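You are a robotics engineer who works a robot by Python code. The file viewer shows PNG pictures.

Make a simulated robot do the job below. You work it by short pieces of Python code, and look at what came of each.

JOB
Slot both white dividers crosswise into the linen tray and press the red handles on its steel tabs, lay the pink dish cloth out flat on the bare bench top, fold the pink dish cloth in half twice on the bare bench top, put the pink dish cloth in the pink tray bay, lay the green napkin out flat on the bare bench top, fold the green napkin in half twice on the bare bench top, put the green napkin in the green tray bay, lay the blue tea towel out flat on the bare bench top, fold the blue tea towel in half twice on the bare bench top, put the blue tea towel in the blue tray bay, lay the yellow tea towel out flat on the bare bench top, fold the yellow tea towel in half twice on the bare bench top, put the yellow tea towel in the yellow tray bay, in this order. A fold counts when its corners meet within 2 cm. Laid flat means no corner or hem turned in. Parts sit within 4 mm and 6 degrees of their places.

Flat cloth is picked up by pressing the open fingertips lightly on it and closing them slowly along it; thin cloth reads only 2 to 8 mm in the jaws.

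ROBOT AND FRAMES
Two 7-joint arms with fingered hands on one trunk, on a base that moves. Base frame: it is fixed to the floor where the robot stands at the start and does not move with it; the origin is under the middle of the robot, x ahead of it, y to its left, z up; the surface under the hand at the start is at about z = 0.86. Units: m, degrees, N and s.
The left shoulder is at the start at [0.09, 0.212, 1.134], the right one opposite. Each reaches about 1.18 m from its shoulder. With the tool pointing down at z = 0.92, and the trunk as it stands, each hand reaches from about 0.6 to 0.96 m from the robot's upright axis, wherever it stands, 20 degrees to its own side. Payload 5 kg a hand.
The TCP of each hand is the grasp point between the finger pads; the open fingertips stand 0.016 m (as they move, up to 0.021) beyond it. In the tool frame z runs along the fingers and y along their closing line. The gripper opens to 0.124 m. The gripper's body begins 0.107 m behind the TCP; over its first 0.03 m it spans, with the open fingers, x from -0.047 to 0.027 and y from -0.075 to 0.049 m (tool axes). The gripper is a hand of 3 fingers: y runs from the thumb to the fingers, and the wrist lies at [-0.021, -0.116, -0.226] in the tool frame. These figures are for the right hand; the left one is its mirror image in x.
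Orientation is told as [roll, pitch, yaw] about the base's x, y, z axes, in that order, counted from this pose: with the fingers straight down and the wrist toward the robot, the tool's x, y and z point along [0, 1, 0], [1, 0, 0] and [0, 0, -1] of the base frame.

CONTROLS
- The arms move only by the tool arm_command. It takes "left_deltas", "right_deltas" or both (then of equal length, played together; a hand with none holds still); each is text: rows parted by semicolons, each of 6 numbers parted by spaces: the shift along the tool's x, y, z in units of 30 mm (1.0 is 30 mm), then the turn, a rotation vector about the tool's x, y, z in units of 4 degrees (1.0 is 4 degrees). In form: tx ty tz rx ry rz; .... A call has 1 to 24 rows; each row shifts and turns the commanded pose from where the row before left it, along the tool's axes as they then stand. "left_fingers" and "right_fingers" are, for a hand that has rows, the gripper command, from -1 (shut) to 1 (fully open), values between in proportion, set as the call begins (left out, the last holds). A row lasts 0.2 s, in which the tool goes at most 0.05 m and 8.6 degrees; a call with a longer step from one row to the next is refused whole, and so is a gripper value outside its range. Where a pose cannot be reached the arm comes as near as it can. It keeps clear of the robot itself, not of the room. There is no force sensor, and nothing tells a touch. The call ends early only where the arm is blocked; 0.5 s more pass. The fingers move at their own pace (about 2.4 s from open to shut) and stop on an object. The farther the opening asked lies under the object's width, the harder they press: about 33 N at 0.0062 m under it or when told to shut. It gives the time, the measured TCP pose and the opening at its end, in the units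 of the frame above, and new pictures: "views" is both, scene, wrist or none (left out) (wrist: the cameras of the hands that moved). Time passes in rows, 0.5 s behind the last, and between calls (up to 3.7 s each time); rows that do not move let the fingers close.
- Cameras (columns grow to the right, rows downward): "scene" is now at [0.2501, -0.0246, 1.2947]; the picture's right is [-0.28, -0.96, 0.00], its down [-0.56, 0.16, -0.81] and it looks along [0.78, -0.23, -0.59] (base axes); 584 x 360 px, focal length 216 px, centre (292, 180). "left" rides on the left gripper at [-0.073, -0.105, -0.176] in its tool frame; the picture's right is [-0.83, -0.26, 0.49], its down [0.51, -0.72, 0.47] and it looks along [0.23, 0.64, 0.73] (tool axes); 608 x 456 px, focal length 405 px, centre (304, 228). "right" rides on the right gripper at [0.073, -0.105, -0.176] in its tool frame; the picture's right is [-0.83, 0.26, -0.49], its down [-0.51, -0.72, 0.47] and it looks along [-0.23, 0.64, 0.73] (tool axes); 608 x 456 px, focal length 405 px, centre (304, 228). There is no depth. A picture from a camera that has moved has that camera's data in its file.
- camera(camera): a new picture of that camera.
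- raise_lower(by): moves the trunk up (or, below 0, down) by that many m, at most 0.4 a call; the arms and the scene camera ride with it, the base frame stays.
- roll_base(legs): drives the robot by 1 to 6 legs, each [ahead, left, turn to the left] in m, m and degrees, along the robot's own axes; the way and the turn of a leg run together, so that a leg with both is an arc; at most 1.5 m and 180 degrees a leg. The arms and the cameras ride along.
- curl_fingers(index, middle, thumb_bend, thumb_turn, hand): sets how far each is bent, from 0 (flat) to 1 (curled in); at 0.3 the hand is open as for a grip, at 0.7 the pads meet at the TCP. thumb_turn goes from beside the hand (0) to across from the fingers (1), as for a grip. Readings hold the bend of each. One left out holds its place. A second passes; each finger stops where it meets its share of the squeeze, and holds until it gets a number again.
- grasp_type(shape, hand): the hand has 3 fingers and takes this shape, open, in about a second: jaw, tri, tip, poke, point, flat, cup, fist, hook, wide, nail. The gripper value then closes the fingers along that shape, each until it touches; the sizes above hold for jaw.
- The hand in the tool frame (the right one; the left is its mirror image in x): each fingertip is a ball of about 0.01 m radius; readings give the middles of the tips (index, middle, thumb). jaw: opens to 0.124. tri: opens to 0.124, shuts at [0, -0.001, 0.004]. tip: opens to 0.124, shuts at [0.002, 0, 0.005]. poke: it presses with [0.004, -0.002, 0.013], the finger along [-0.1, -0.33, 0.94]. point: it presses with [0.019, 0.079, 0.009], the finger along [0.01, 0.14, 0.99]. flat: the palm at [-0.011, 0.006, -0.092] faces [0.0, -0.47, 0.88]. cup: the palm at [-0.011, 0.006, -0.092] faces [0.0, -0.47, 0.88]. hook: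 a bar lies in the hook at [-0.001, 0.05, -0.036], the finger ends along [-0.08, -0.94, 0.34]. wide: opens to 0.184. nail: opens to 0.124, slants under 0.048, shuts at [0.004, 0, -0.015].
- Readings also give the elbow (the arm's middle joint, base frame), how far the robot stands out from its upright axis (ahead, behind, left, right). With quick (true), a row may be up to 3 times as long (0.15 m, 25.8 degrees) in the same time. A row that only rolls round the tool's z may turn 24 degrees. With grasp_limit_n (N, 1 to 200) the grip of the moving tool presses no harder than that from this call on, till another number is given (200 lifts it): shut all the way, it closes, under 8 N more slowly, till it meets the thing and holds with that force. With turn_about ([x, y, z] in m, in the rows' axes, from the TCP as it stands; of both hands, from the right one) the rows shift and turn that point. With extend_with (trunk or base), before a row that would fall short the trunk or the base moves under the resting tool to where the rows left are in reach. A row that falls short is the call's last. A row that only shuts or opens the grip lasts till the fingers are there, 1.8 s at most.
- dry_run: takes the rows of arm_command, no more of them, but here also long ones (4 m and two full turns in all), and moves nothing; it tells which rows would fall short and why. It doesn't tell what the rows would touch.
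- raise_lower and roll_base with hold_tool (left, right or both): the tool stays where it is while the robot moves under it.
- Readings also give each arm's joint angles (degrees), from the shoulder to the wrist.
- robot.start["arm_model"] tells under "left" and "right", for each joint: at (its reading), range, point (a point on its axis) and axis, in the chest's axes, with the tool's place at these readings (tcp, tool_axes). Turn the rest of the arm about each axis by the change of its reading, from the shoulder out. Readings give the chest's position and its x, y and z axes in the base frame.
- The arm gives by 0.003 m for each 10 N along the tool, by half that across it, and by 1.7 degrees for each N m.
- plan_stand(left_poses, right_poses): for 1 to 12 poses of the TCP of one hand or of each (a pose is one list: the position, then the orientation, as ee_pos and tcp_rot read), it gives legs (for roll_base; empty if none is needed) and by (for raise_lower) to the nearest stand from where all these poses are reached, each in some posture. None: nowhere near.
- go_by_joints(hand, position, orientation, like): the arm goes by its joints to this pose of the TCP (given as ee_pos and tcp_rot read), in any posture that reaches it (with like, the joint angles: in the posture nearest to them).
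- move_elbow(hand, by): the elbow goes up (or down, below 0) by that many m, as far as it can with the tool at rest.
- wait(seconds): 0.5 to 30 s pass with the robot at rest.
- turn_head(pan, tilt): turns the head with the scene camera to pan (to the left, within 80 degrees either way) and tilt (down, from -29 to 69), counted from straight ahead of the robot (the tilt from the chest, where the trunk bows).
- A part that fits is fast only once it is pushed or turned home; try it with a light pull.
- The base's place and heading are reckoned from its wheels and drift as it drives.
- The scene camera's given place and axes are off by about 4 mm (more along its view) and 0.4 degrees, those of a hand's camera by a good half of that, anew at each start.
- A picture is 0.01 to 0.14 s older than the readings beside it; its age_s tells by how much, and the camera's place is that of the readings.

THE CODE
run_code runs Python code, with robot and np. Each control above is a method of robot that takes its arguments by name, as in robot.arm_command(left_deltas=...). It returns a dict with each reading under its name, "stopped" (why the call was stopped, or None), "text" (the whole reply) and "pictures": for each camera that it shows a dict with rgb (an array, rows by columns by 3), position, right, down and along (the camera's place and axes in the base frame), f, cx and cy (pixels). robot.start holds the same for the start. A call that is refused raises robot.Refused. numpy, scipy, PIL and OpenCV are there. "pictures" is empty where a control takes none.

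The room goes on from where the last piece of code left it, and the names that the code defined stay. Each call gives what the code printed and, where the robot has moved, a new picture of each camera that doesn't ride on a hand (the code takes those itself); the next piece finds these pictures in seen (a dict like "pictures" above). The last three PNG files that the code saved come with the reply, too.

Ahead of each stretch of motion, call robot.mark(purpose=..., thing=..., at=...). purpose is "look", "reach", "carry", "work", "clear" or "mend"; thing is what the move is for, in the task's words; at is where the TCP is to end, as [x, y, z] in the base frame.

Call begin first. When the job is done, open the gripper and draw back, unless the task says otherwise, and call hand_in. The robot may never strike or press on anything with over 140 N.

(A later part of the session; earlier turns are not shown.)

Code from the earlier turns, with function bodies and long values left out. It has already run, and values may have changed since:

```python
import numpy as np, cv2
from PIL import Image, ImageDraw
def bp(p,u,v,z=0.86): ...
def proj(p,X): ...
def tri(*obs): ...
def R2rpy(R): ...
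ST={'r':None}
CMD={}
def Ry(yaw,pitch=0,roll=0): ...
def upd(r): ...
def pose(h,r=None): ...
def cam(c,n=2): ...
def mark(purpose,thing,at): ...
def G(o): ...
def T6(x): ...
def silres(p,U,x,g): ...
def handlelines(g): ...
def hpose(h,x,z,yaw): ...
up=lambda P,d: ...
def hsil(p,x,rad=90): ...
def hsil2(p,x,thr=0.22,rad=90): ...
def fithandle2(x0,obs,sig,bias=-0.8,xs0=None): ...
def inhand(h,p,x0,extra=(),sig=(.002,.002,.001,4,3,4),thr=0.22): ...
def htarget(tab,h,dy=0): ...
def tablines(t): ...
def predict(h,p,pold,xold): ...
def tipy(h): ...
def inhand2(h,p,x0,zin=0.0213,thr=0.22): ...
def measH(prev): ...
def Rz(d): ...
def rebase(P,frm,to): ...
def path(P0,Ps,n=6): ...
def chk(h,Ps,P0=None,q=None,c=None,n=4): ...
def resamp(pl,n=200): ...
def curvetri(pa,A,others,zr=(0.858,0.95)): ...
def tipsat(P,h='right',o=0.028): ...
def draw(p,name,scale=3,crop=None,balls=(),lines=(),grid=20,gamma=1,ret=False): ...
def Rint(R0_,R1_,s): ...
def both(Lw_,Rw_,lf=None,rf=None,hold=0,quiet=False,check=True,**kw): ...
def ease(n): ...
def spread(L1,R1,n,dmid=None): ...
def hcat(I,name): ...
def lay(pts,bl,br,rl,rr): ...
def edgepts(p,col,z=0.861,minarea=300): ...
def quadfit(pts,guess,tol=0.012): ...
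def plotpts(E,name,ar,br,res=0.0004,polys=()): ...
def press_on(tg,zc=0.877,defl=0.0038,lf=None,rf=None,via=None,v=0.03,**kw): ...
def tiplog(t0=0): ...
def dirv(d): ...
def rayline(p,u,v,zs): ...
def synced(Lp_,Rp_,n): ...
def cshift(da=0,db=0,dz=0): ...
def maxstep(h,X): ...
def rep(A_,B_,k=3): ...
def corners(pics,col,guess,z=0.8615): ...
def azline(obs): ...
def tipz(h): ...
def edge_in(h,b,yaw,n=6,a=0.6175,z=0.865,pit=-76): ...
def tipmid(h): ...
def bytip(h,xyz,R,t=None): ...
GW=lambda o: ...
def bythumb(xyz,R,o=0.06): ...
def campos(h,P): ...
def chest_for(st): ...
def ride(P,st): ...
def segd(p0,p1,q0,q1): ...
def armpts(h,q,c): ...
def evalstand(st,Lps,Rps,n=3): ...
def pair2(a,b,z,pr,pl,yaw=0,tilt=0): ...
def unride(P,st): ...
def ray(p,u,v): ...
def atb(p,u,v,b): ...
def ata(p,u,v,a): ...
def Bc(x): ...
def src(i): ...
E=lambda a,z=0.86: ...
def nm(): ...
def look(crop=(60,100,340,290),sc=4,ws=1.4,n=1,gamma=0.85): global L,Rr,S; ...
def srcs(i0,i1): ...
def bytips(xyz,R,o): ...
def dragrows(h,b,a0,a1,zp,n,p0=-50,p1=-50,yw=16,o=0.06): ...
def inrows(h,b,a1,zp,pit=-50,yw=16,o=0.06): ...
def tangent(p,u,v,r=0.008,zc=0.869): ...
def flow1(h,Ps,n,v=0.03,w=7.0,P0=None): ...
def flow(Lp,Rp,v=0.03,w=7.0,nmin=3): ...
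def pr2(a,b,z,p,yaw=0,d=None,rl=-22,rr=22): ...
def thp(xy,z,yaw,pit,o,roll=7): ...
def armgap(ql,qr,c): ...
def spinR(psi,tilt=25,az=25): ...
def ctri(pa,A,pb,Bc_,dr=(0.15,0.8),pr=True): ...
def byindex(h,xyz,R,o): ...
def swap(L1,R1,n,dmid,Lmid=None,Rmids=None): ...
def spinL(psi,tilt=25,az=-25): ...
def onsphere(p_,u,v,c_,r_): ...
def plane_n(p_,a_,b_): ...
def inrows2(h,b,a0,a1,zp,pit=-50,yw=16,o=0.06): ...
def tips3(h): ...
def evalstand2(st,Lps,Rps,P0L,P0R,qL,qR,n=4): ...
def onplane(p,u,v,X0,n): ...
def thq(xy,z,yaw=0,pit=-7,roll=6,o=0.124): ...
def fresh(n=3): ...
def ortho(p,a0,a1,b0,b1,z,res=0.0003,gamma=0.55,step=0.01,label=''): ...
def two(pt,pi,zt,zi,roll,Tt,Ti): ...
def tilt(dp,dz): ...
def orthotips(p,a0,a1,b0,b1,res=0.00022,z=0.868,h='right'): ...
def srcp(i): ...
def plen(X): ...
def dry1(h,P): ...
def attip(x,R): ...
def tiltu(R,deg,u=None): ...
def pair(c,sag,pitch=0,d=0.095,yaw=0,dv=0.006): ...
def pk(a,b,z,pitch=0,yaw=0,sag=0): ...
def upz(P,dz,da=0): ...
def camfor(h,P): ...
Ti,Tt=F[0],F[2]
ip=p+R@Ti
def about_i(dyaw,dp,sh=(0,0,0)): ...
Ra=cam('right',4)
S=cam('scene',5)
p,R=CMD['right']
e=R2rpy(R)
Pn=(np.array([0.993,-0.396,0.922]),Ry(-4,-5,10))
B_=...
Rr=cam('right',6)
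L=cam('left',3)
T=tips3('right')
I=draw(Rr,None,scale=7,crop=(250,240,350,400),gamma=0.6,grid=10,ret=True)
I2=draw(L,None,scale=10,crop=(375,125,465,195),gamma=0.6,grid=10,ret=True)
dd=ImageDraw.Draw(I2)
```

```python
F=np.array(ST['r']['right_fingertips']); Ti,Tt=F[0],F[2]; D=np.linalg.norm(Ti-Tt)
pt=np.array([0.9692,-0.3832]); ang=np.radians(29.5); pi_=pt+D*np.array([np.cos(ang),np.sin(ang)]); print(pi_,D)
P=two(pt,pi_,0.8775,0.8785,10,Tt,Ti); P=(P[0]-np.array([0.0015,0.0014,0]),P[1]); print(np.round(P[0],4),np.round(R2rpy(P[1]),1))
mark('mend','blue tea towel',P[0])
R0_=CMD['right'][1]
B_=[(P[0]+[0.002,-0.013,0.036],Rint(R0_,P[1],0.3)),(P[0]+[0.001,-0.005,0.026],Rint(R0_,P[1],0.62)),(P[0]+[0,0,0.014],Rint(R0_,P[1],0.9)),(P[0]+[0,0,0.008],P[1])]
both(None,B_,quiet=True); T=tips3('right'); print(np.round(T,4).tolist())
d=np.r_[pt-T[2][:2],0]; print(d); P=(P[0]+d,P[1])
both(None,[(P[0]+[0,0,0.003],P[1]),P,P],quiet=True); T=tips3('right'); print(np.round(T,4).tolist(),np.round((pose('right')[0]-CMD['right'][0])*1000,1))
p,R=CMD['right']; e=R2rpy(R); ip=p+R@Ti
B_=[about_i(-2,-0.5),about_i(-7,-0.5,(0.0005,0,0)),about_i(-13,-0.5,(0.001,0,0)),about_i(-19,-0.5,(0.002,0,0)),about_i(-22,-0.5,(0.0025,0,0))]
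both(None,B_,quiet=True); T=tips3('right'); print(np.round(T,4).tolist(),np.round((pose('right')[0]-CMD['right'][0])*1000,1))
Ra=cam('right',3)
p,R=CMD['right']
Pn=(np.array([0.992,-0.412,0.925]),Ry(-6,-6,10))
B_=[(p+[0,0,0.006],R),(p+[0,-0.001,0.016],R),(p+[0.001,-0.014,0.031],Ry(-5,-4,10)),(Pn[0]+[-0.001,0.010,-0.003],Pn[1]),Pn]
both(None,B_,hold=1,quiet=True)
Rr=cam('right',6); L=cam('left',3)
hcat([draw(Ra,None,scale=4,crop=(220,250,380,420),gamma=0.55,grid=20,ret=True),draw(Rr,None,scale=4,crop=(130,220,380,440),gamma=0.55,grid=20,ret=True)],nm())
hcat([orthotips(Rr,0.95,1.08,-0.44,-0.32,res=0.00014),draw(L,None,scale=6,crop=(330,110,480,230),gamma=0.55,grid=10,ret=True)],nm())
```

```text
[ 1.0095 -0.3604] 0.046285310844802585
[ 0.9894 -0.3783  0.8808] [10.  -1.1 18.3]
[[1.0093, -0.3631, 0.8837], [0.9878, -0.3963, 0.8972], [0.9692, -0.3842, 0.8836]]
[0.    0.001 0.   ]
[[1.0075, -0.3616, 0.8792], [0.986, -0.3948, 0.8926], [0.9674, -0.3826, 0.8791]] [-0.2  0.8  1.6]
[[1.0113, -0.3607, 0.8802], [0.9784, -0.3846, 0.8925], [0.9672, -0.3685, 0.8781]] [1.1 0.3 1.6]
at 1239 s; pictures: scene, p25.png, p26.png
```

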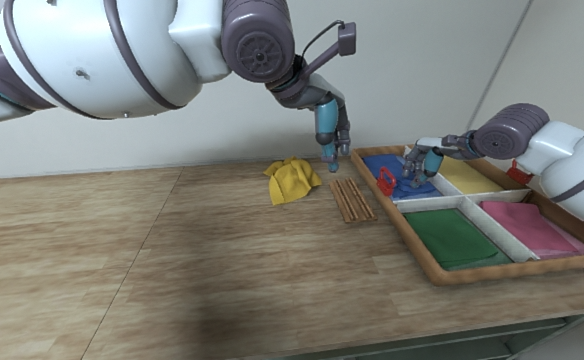

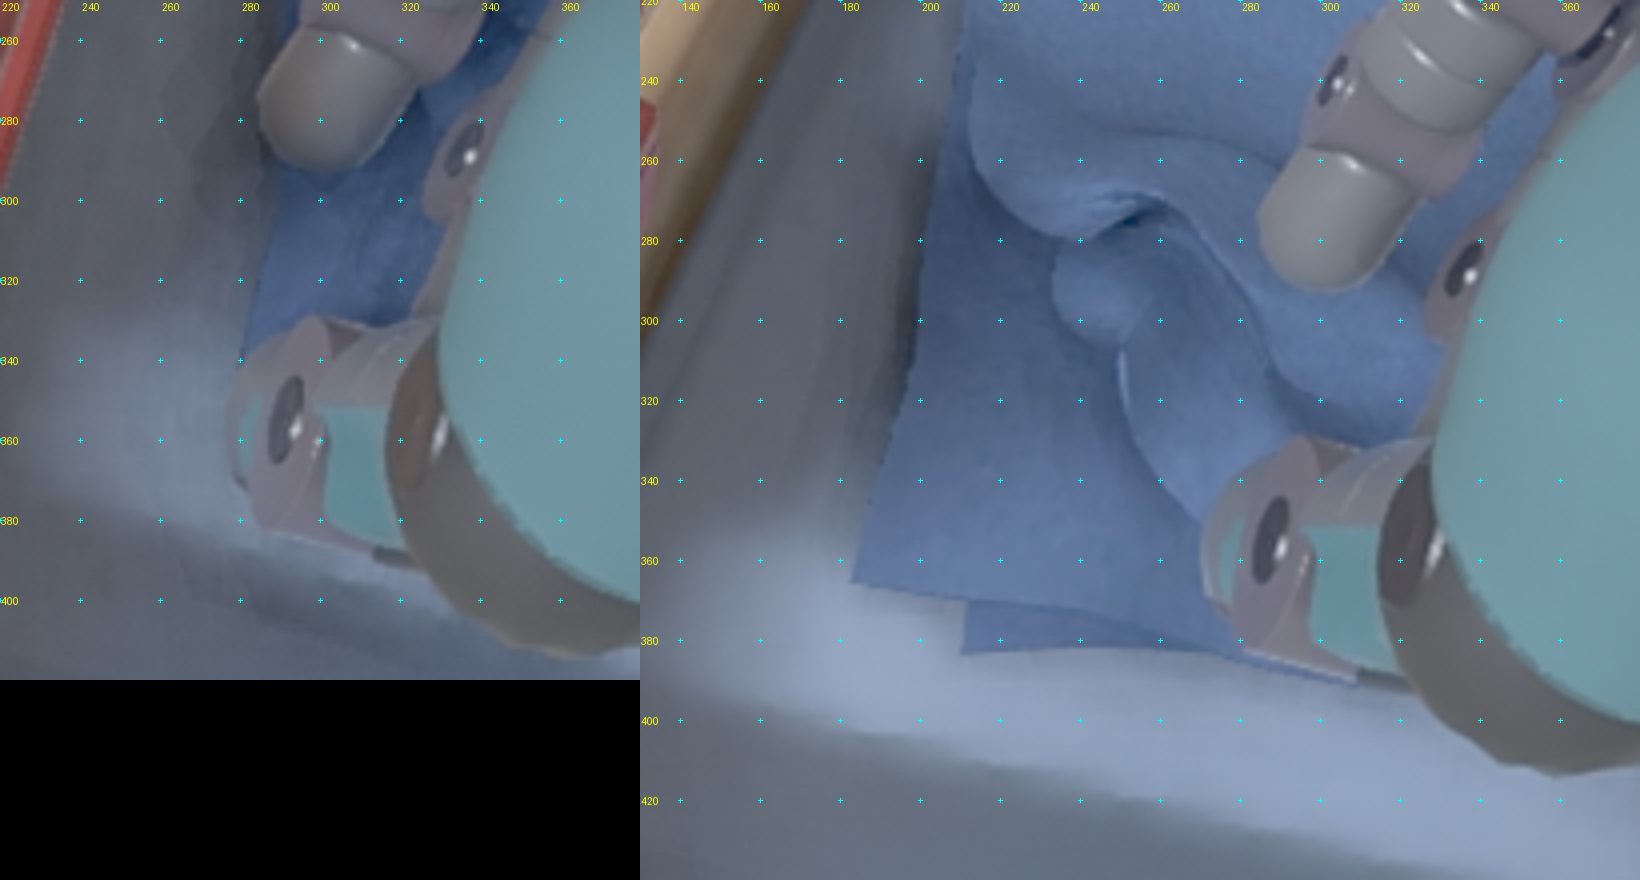

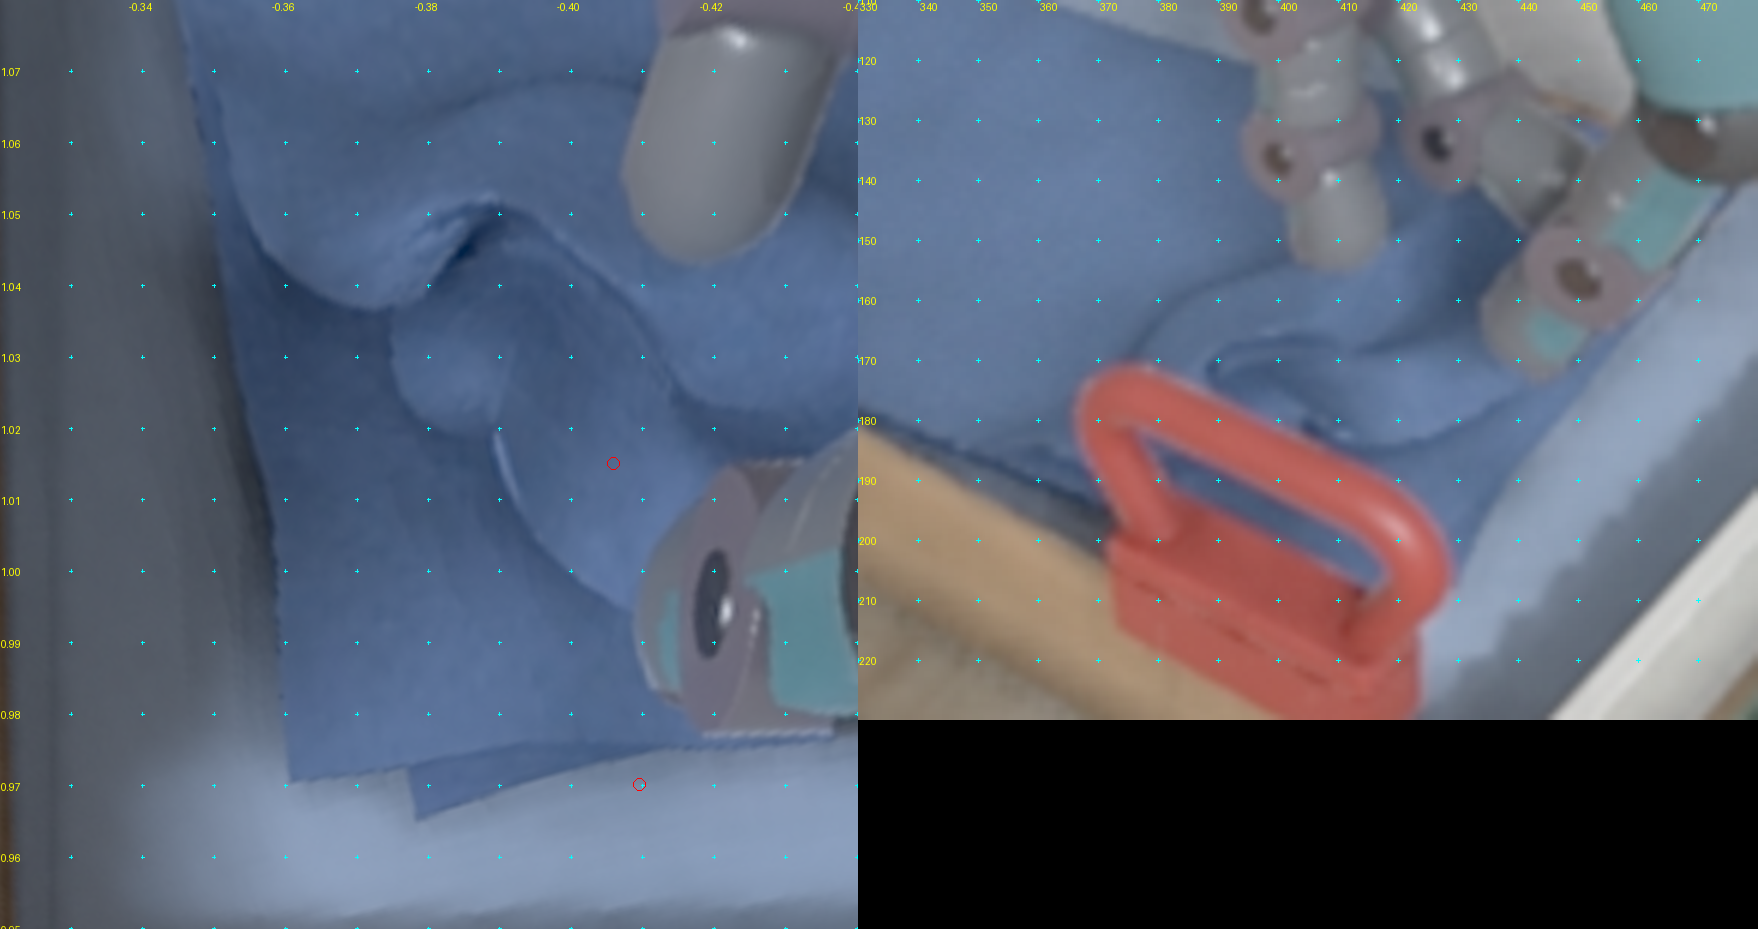

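```python
L=cam('left',6); S=cam('scene',6)
hcat([draw(Rr,None,scale=6,crop=(190,215,350,390),gamma=0.55,grid=10,ret=True),draw(L,None,scale=10,crop=(360,135,460,215),gamma=0.55,grid=10,ret=True)],nm())
draw(S,nm(),scale=16,crop=(372,155,440,205),gamma=0.55,grid=5)
print('cross',tri((Rr,250,307),(L,405,180)))
print('notch',tri((Rr,255,273),(L,395,169.5)))
print('overhang',tri((Rr,235,279),(L,388,172)))
print('top',tri((Rr,262,343),(L,420,183.5)))
```

```text
cross (array([ 1.0093, -0.3866,  0.8836]), [array([-0.3,  0.9]), array([-0.3, -0.4])])
notch (array([ 1.0211, -0.3818,  0.9008]), [array([-1.,  2.]), array([-0.6, -0.9])])
overhang (array([ 1.0202, -0.3721,  0.899 ]), [array([ 2.6, -6.4]), array([2.1, 2.5])])
top (array([ 0.9964, -0.4013,  0.8713]), [array([ 0.1, -0.4]), array([0.1, 0.1])])
at 1239 s; pictures: p27.png, p28.png
```

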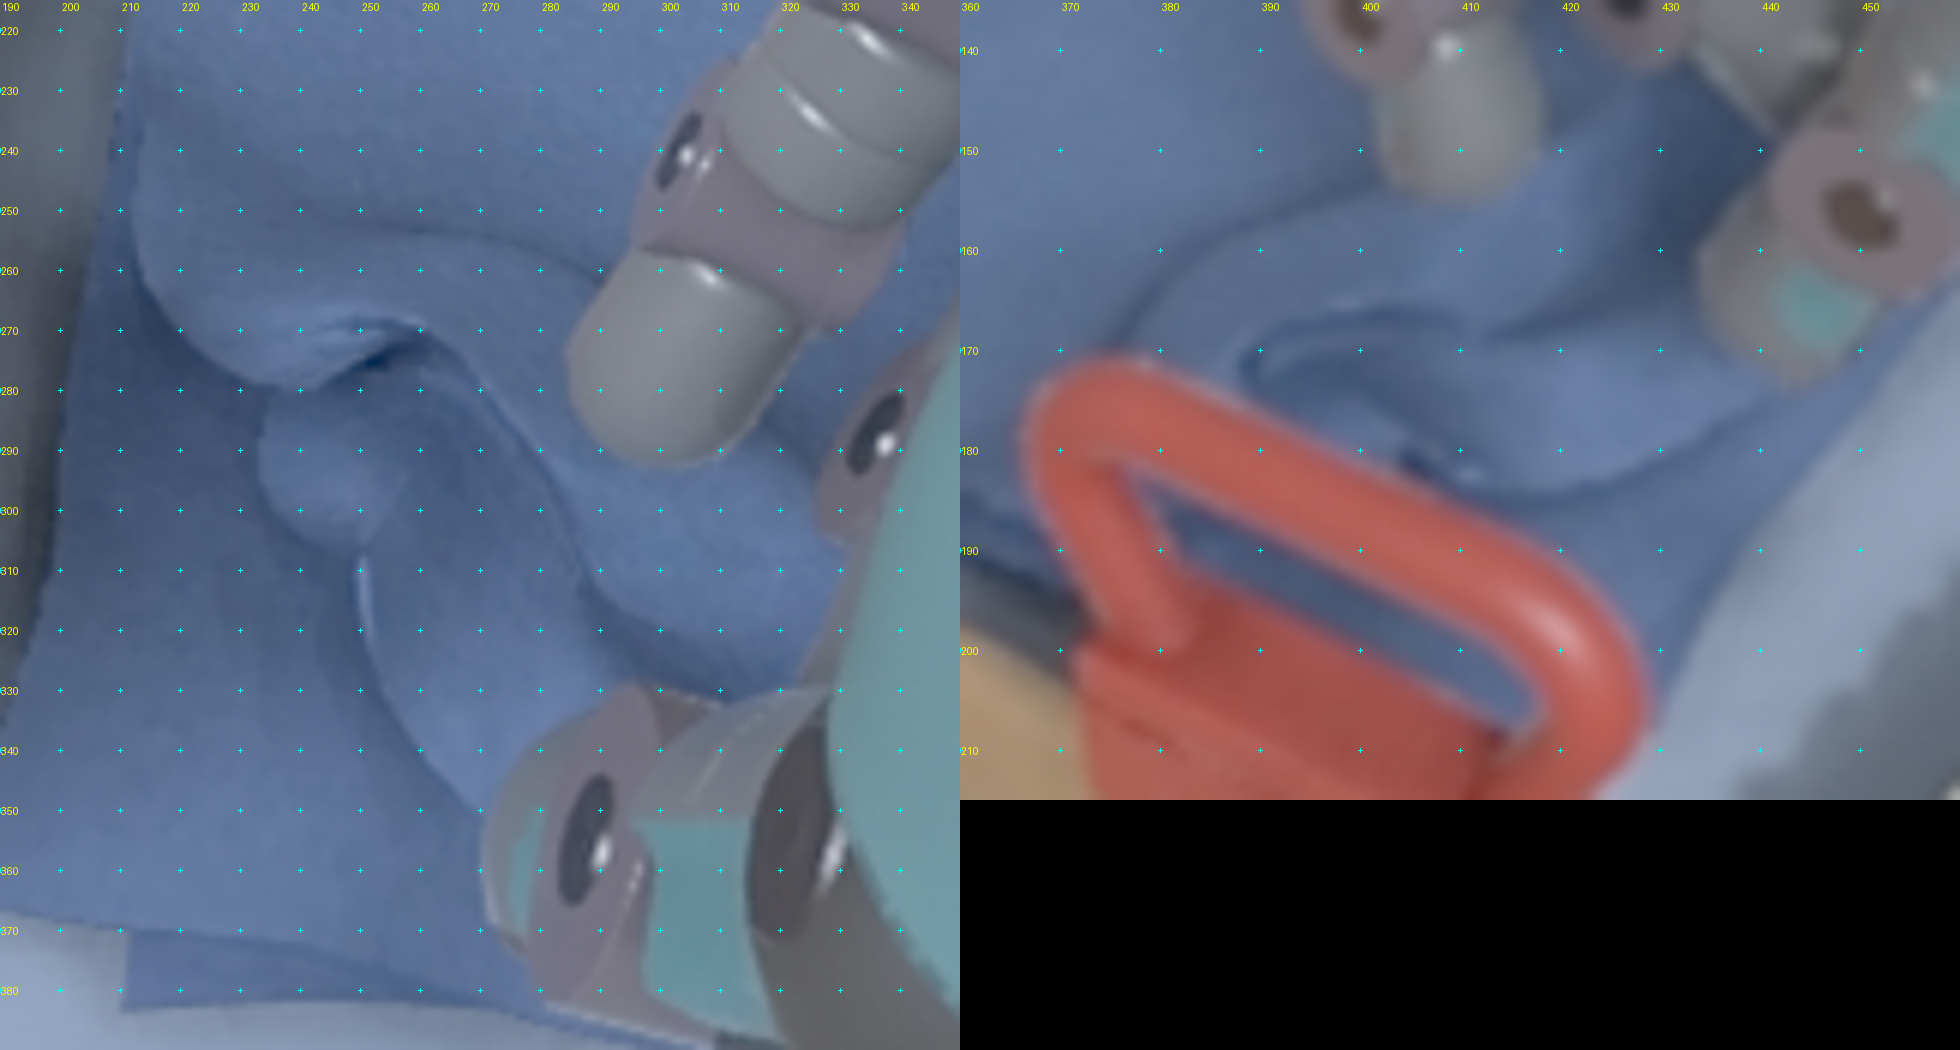

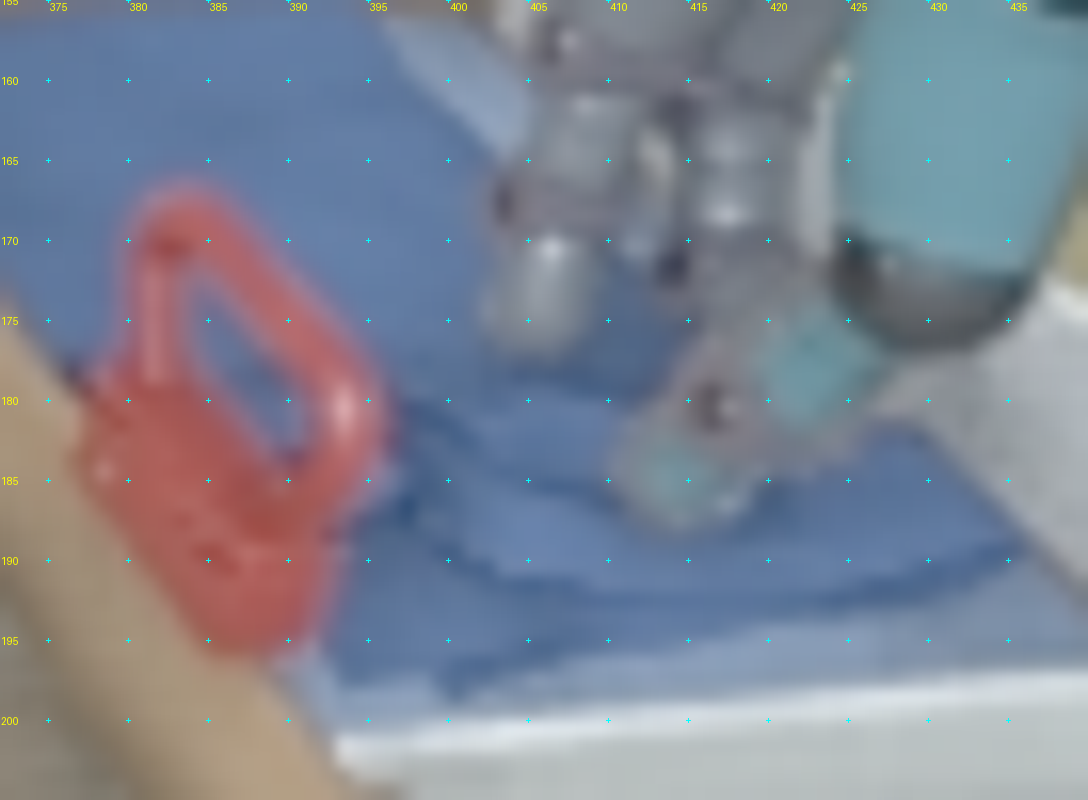

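```python
F=np.array(ST['r']['right_fingertips']); Ti,Tt=F[0],F[2]; D=np.linalg.norm(Ti-Tt)
pt=np.array([1.0085,-0.3825]); ang=np.radians(2); pi_=pt+D*np.array([np.cos(ang),np.sin(ang)])
P=two(pt,pi_,0.8985,0.8955,2,Tt,Ti); P=(P[0]-np.array([0.0012,0.0014,-0.001]),P[1]); print(np.round(P[0],4),np.round(R2rpy(P[1]),1))
mark('mend','blue tea towel',P[0])
R0_=CMD['right'][1]
B_=[(np.array([1.006,-0.404,0.928]),Rint(R0_,P[1],0.3)),(P[0]+[-0.007,-0.007,0.026],Rint(R0_,P[1],0.7)),(P[0]+[0,-0.001,0.015],P[1]),(P[0]+[0,0,0.004],P[1]),P,P]
both(None,B_,quiet=True); print(np.round(tips3('right'),4).tolist())
r=upd(robot.curl_fingers(index=0.80,hand='right')); print(r['right_bend'],np.round(tips3('right'),4).tolist())
Ra=cam('right',3)
p,R=CMD['right']
B_=[(p+np.array(x),R) for x in ([-0.001,0,0.005],[-0.005,0.002,0.011],[-0.012,0.005,0.013],[-0.018,0.007,0.012],[-0.020,0.008,0.011])]
both(None,B_,hold=1,quiet=True); print(ST['r']['right_bend'],np.round(tips3('right'),4).tolist())
Rr=cam('right',5); L=cam('left',4); S=cam('scene',5)
hcat([draw(Ra,None,scale=3.5,crop=(170,220,400,456),gamma=0.55,grid=20,ret=True),draw(Rr,None,scale=3.5,crop=(170,60,400,456),gamma=0.55,grid=20,ret=True)],nm())
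hcat([draw(S,None,scale=12,crop=(355,145,440,205),gamma=0.55,grid=5,ret=True),draw(L,None,scale=5,crop=(280,110,480,230),gamma=0.55,grid=10,ret=True)],nm())
```

```text
[ 1.0296 -0.3869  0.9021] [ 2.   2.7 -8.5]
[[1.0524, -0.3804, 0.8954], [1.0196, -0.3984, 0.9139], [1.0073, -0.3819, 0.8983]]
[0.75, 0.78, 0.62, 1.0] [[1.0269, -0.3753, 0.9061], [1.0196, -0.3984, 0.9139], [1.0073, -0.3819, 0.8983]]
[0.78, 0.78, 0.61, 1.0] [[1.002, -0.3696, 0.9248], [1.001, -0.3913, 0.9244], [0.9871, -0.3738, 0.9081]]
at 1243 s; pictures: scene, p29.png
```

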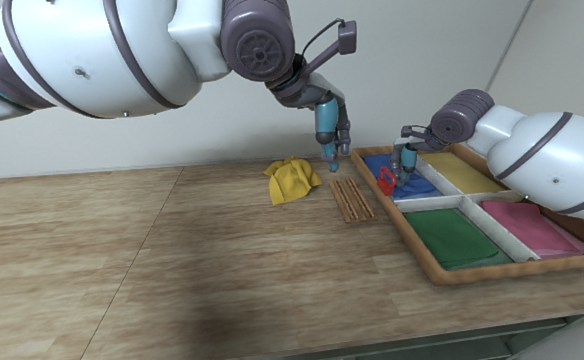

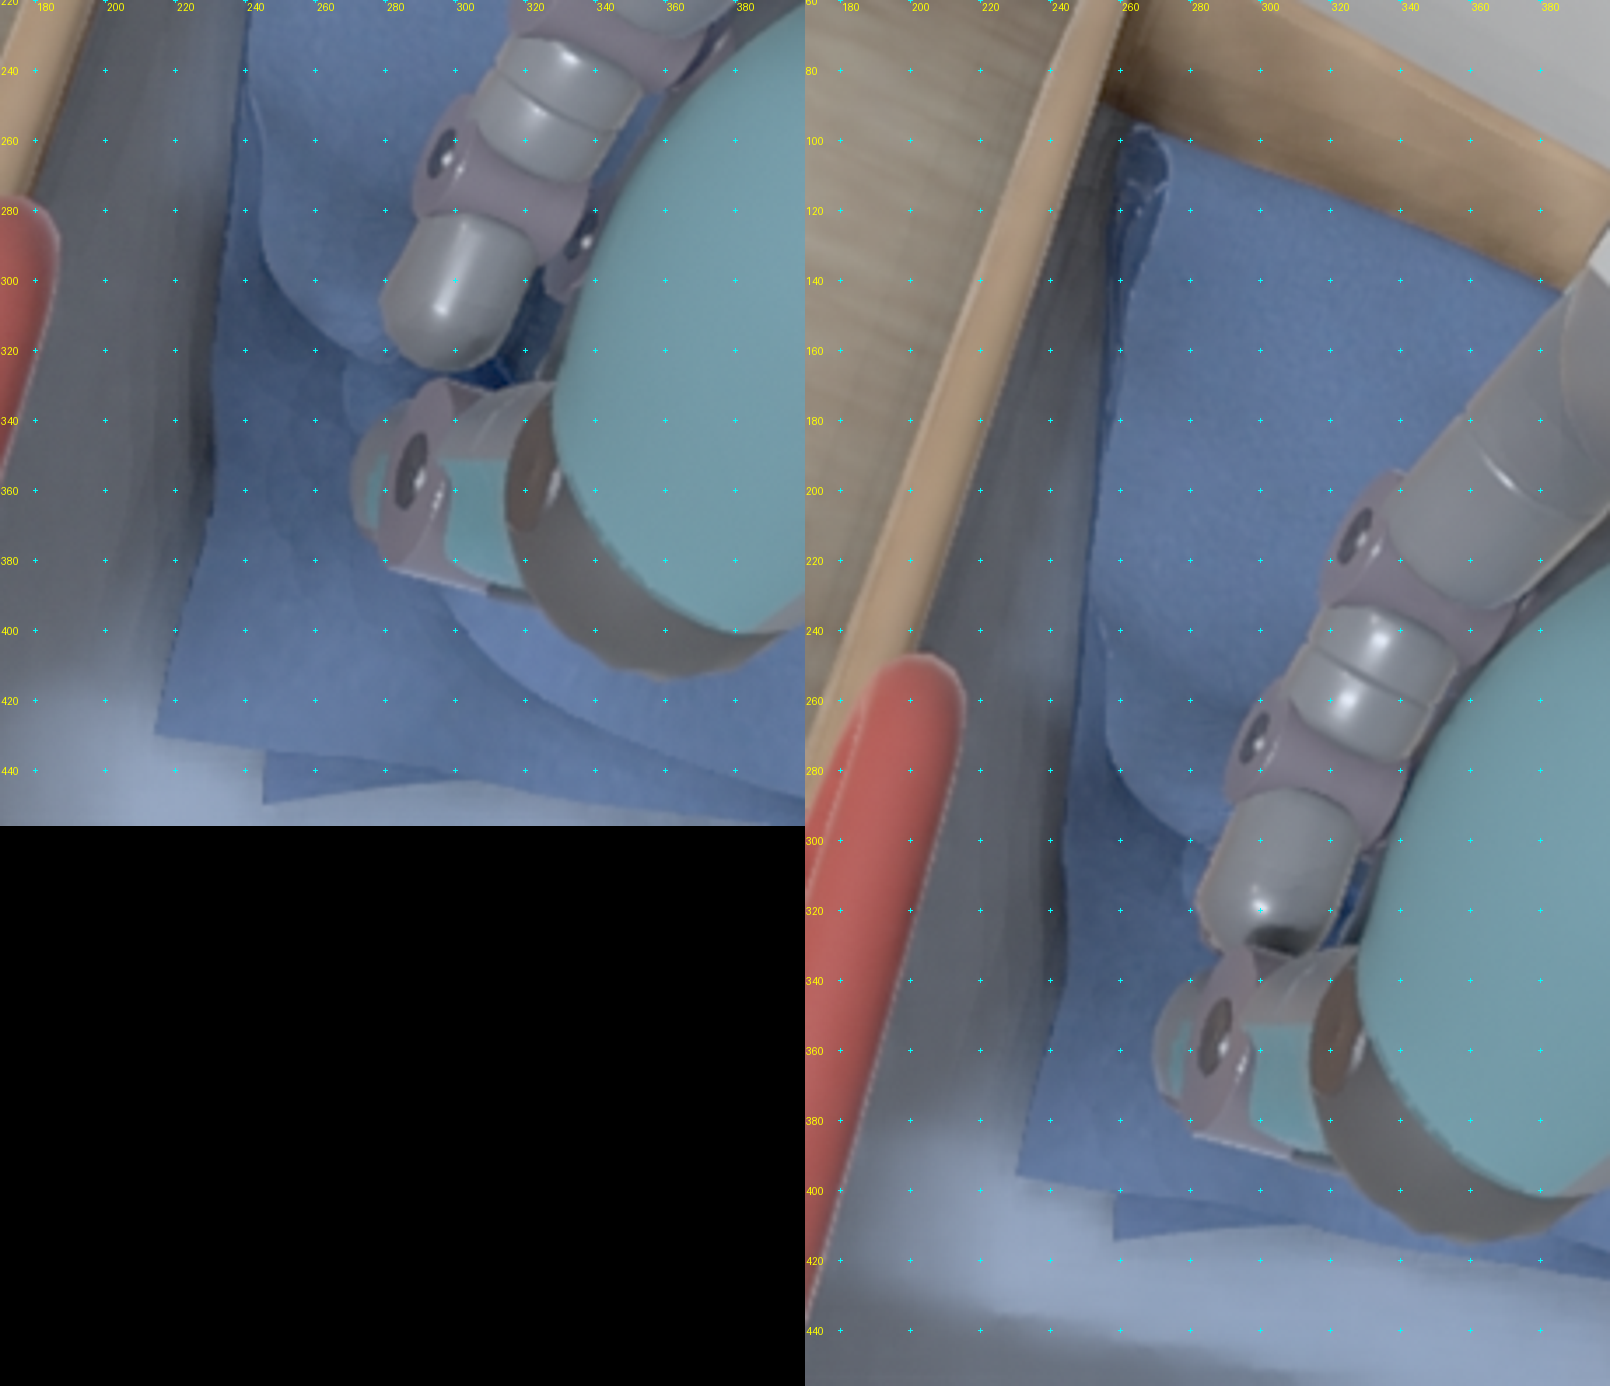

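```python
p,R=CMD['right']
Rq=Ry(-6,11,-1); p0=np.array([1.0285,-0.3865,0.8975])
B_=[(p+[0.002,-0.001,0.006],Rint(R,Rq,0.2)),(p+[0.008,-0.003,0.011],Rint(R,Rq,0.5)),(p+[0.015,-0.006,0.011],Rint(R,Rq,0.8)),(p0+[0,0,0.02],Rq),(p0+[0,0,0.010],Rq),(p0+[0,0,0.002],Rq),(p0,Rq)]
mark('mend','blue tea towel',p0)
both(None,B_,rf=G(0.036),quiet=True); print(np.round(tips3('right'),4).tolist(),ST['r']['right_bend'])
B_=[(p0+np.array(x),Rq) for x in ([-0.001,0,0],[-0.003,0,0],[-0.005,0,0.0005],[-0.006,0,0.001],[-0.006,0,0.001],[-0.006,0,0.001])]
both(None,B_,rf=-1,grasp_limit_n=10,quiet=True); print(np.round(tips3('right'),4).tolist(),ST['r']['right_bend'])
Ra=cam('right',3)
p,R=CMD['right']
B_=[(p+np.array(x),R) for x in ([-0.001,0,0.005],[-0.004,0.002,0.011],[-0.009,0.004,0.014],[-0.013,0.006,0.014])]
both(None,B_,hold=1,quiet=True); print(ST['r']['right_bend'],np.round(tips3('right'),4).tolist())
Rr=cam('right',5); L=cam('left',4); S=cam('scene',5)
hcat([draw(Ra,None,scale=2.5,crop=(170,60,400,456),gamma=0.55,grid=20,ret=True),draw(Rr,None,scale=2.5,crop=(170,60,400,456),gamma=0.55,grid=20,ret=True)],nm())
hcat([draw(S,None,scale=12,crop=(355,145,440,205),gamma=0.55,grid=5,ret=True),draw(L,None,scale=4,crop=(280,110,480,230),gamma=0.55,grid=10,ret=True)],nm())
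```

```text
[[1.0556, -0.381, 0.8861], [1.0537, -0.4049, 0.8867], [1.0007, -0.3843, 0.8986]] [0.58, 0.59, 0.59, 1.0]
[[1.0288, -0.3756, 0.8907], [1.03, -0.4003, 0.8899], [1.0137, -0.3839, 0.8942]] [0.7, 0.7, 0.7, 1.0]
[0.69, 0.72, 0.7, 1.0] [[1.0146, -0.3703, 0.9048], [1.0104, -0.3957, 0.9065], [1.0029, -0.3786, 0.9075]]
at 1255 s; pictures: scene, p31.png, p32.png
```

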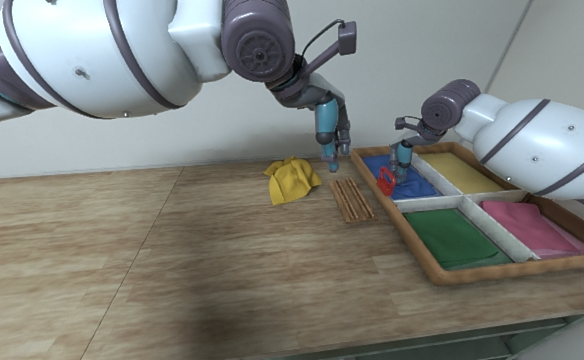

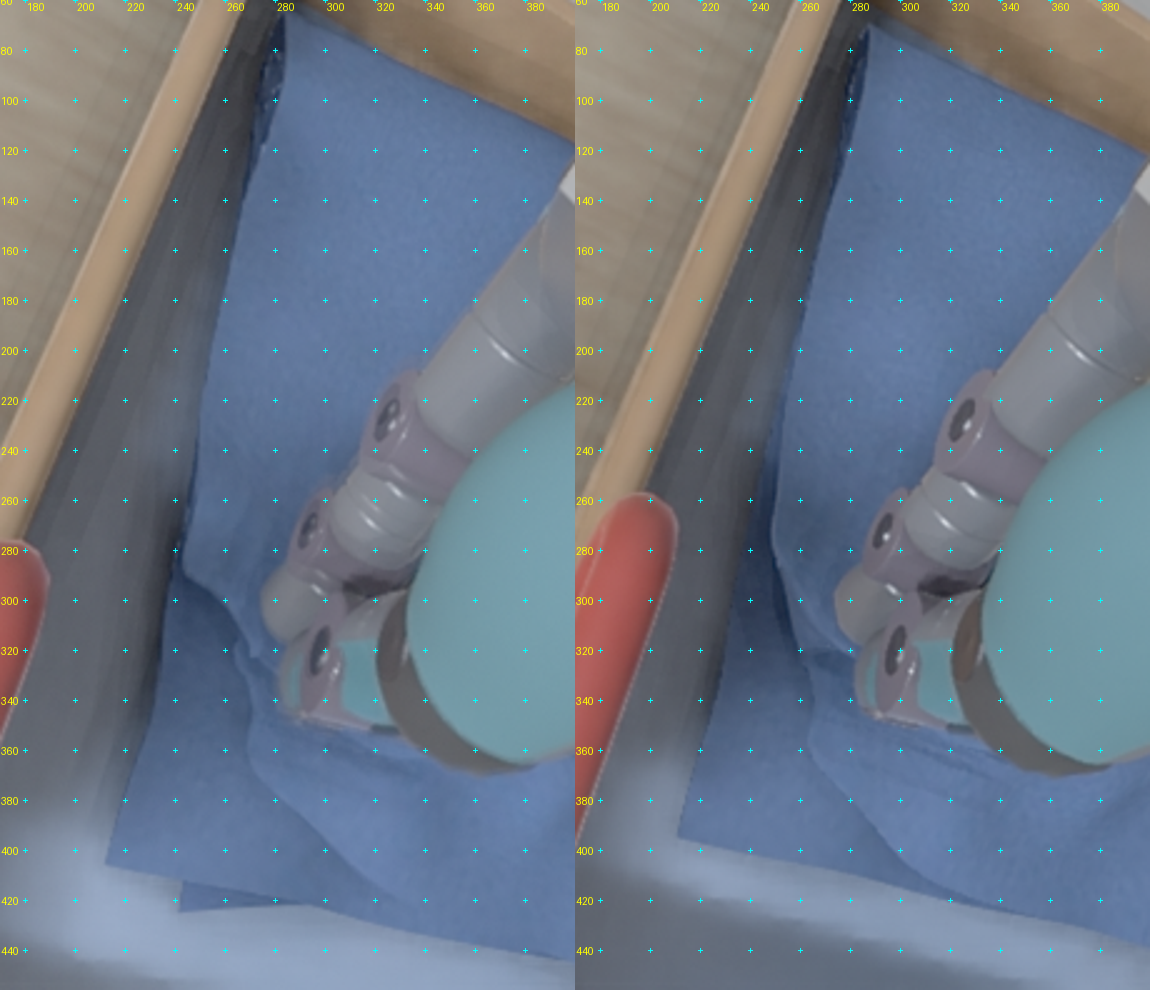

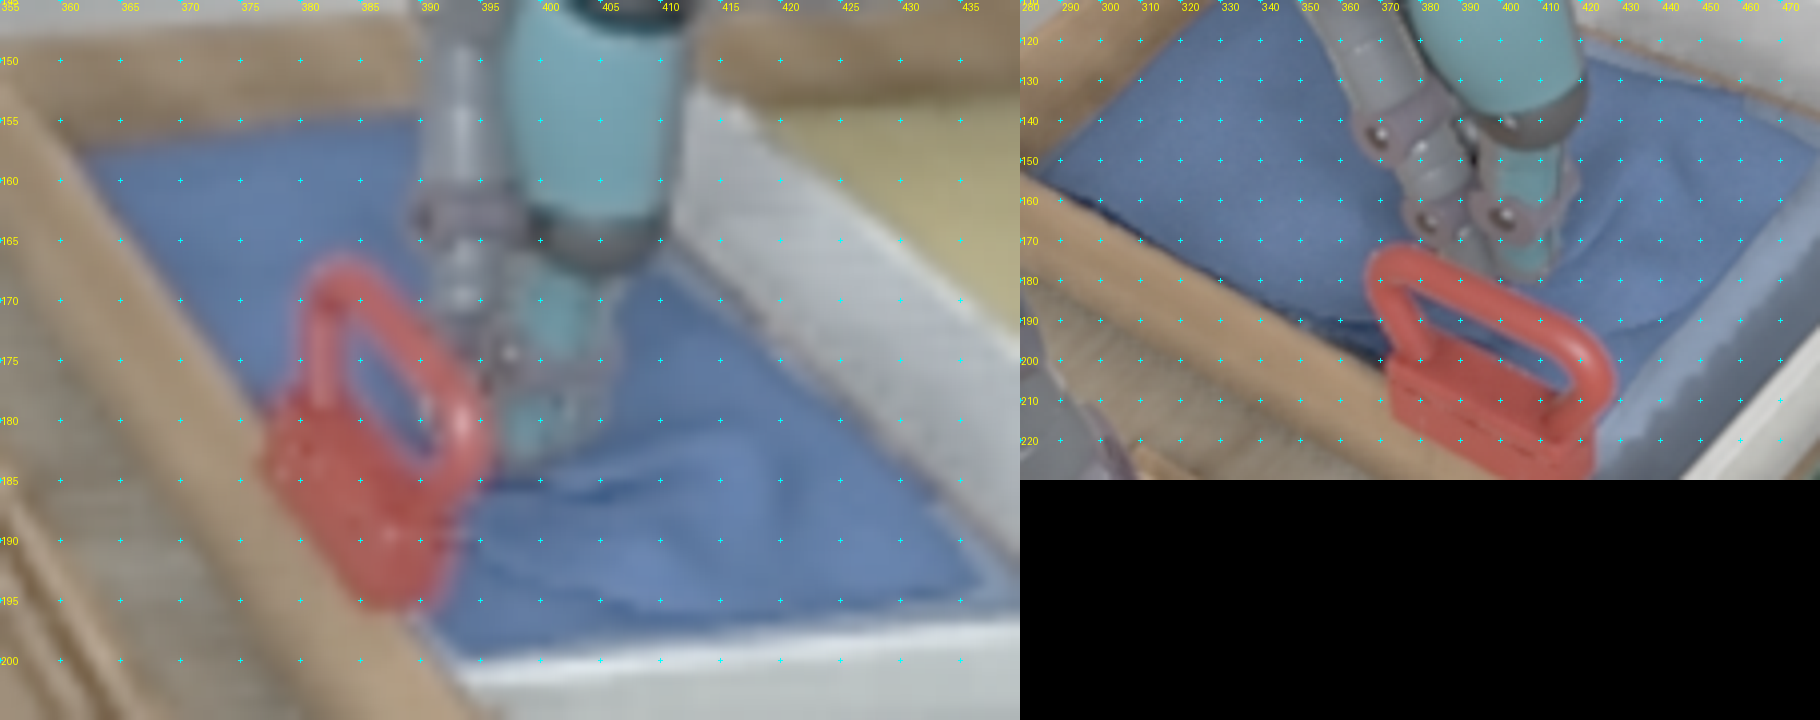

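```python
hcat([orthotips(Ra,0.94,1.06,-0.46,-0.33,res=0.00016),orthotips(Rr,0.94,1.06,-0.46,-0.33,res=0.00016)],nm())
hcat([ortho(Ra,1.0,1.23,-0.50,-0.31,0.872,res=0.00025,step=0.02),ortho(Rr,1.0,1.23,-0.50,-0.31,0.872,res=0.00025,step=0.02)],nm())
print(np.round(bp(Ra,212,405.5,0.869),4),np.round(bp(Ra,241.5,425,0.868),4),np.round(bp(Rr,211,394.5,0.869),4))
```

```text
[ 0.9692 -0.3594  0.869 ] [ 0.9647 -0.3779  0.868 ] [ 0.9617 -0.3553  0.869 ]
at 1255 s; pictures: p33.png, p34.png
```

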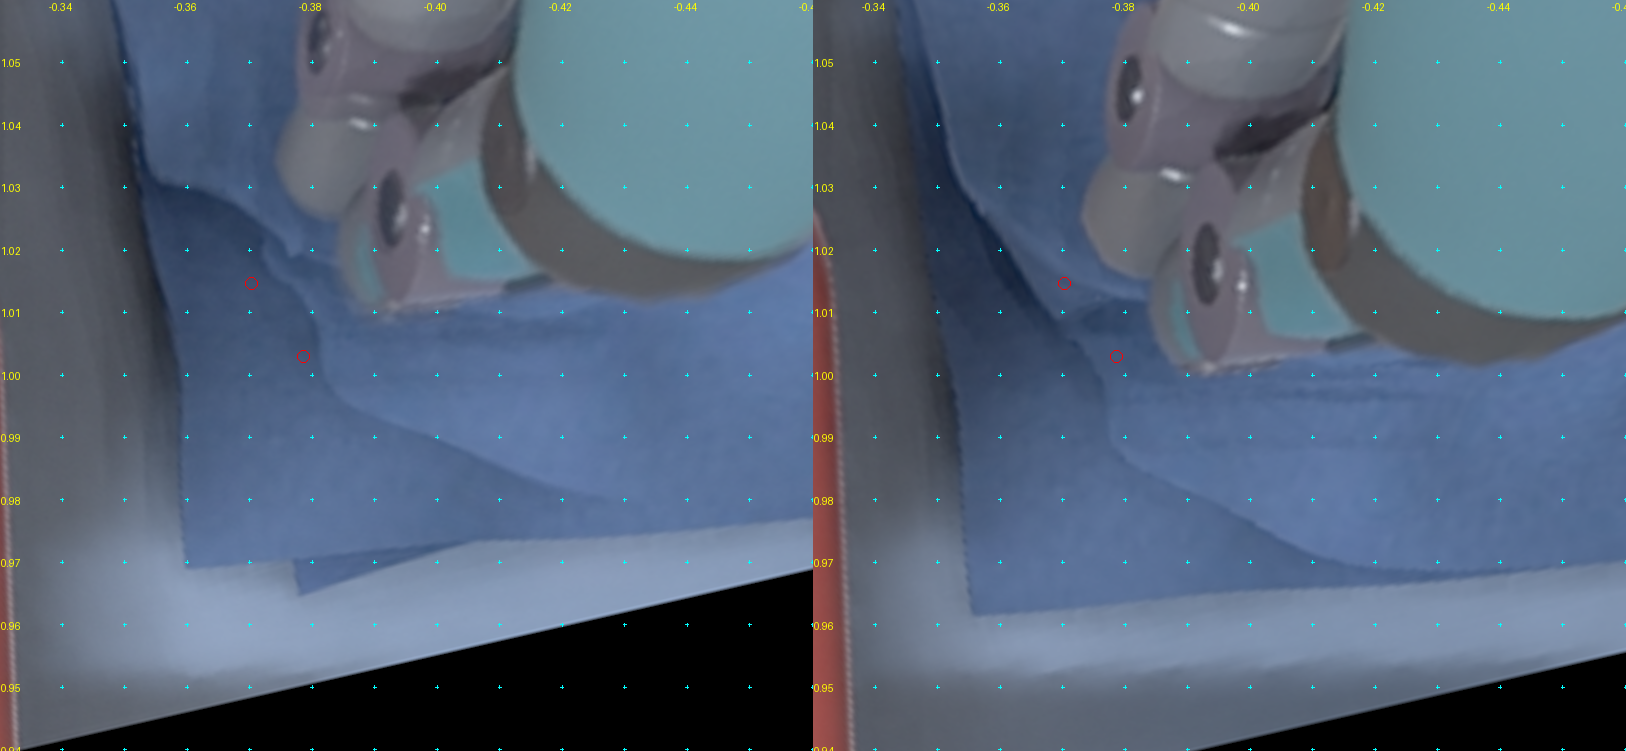

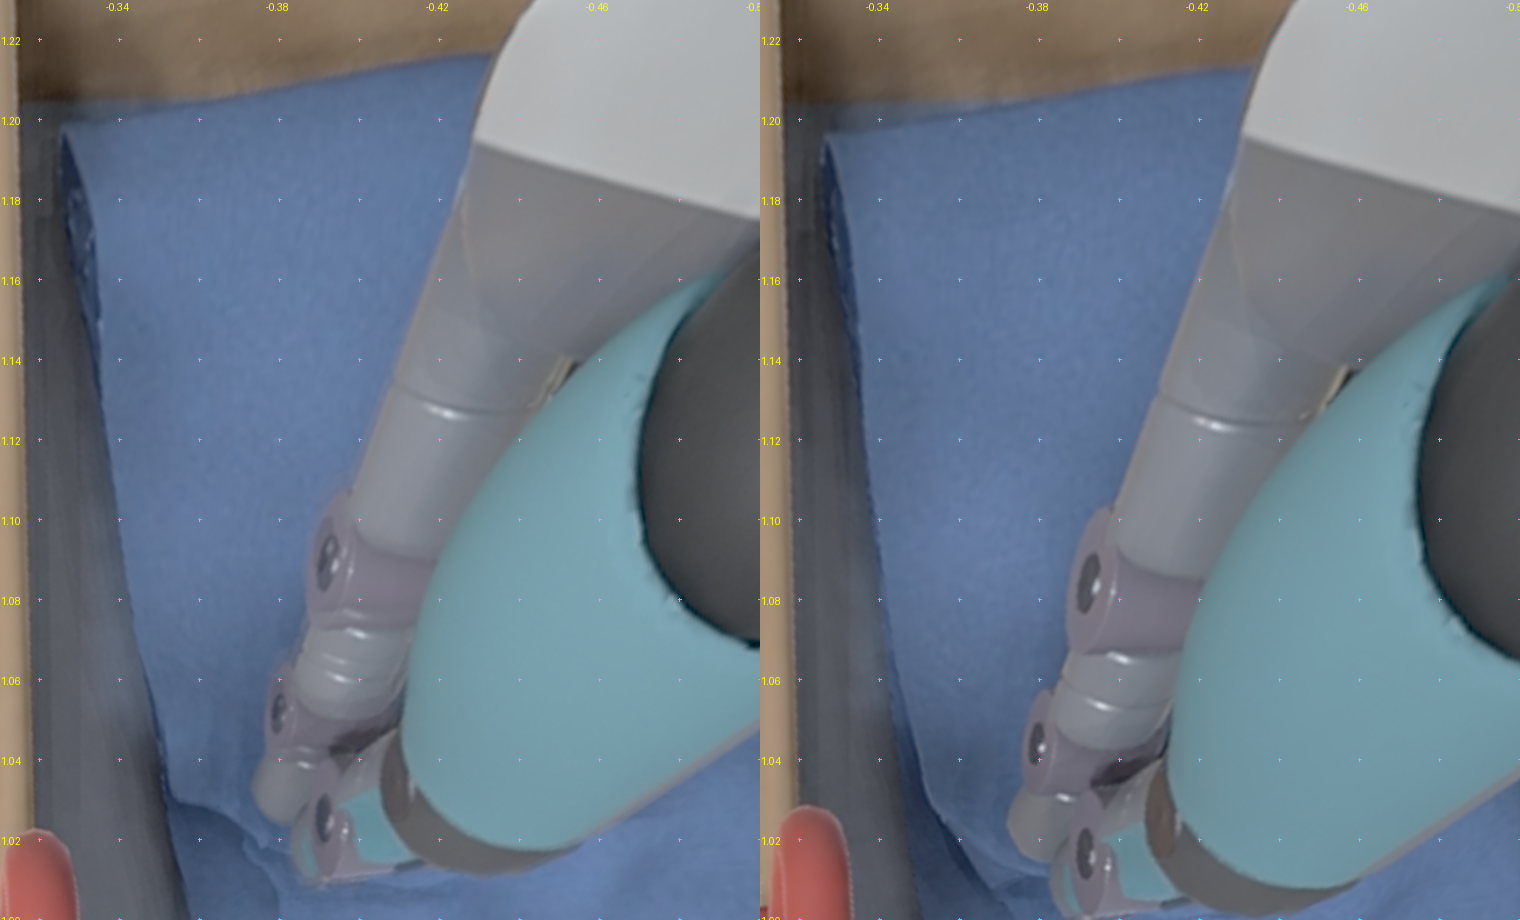

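```python
p,R=CMD['right']
B_=[(p+np.array(x),R) for x in ([0.004,-0.001,-0.002],[0.010,-0.002,-0.007],[0.014,-0.003,-0.010])]
mark('mend','blue tea towel',B_[-1][0])
both(None,B_,quiet=True)
p,R=CMD['right']; Rs=Ry(-22,0,2)
B_=[(p+[0,0,0.003],R),(p+[0.001,0,0.010],Rint(R,Rs,0.1)),(p+[0.003,-0.003,0.018],Rint(R,Rs,0.35)),(p+[0.005,-0.008,0.024],Rint(R,Rs,0.65)),(p+[0.006,-0.013,0.026],Rint(R,Rs,0.9)),(p+[0.006,-0.016,0.026],Rs)]
both(None,B_,rf=G(0.05),hold=1,quiet=True); print(ST['r']['right_bend'],np.round(tips3('right'),4).tolist(),ST['r']['clock'])
Rr=cam('right',6); L=cam('left',5); S=cam('scene',5)
hcat([draw(Rr,None,scale=5,crop=(170,250,380,456),gamma=0.55,grid=10,ret=True),draw(L,None,scale=7,crop=(350,130,470,230),gamma=0.55,grid=10,ret=True)],nm())
hcat([orthotips(Rr,0.94,1.08,-0.46,-0.33,res=0.00016),draw(S,None,scale=14,crop=(372,155,440,205),gamma=0.55,grid=5,ret=True)],nm())
```

```text
[0.53, 0.54, 0.55, 1.0] [[1.0672, -0.4007, 0.9234], [1.0577, -0.423, 0.9223], [0.9977, -0.383, 0.9246]] 1259.1
at 1259 s; pictures: scene, p35.png, p36.png
```

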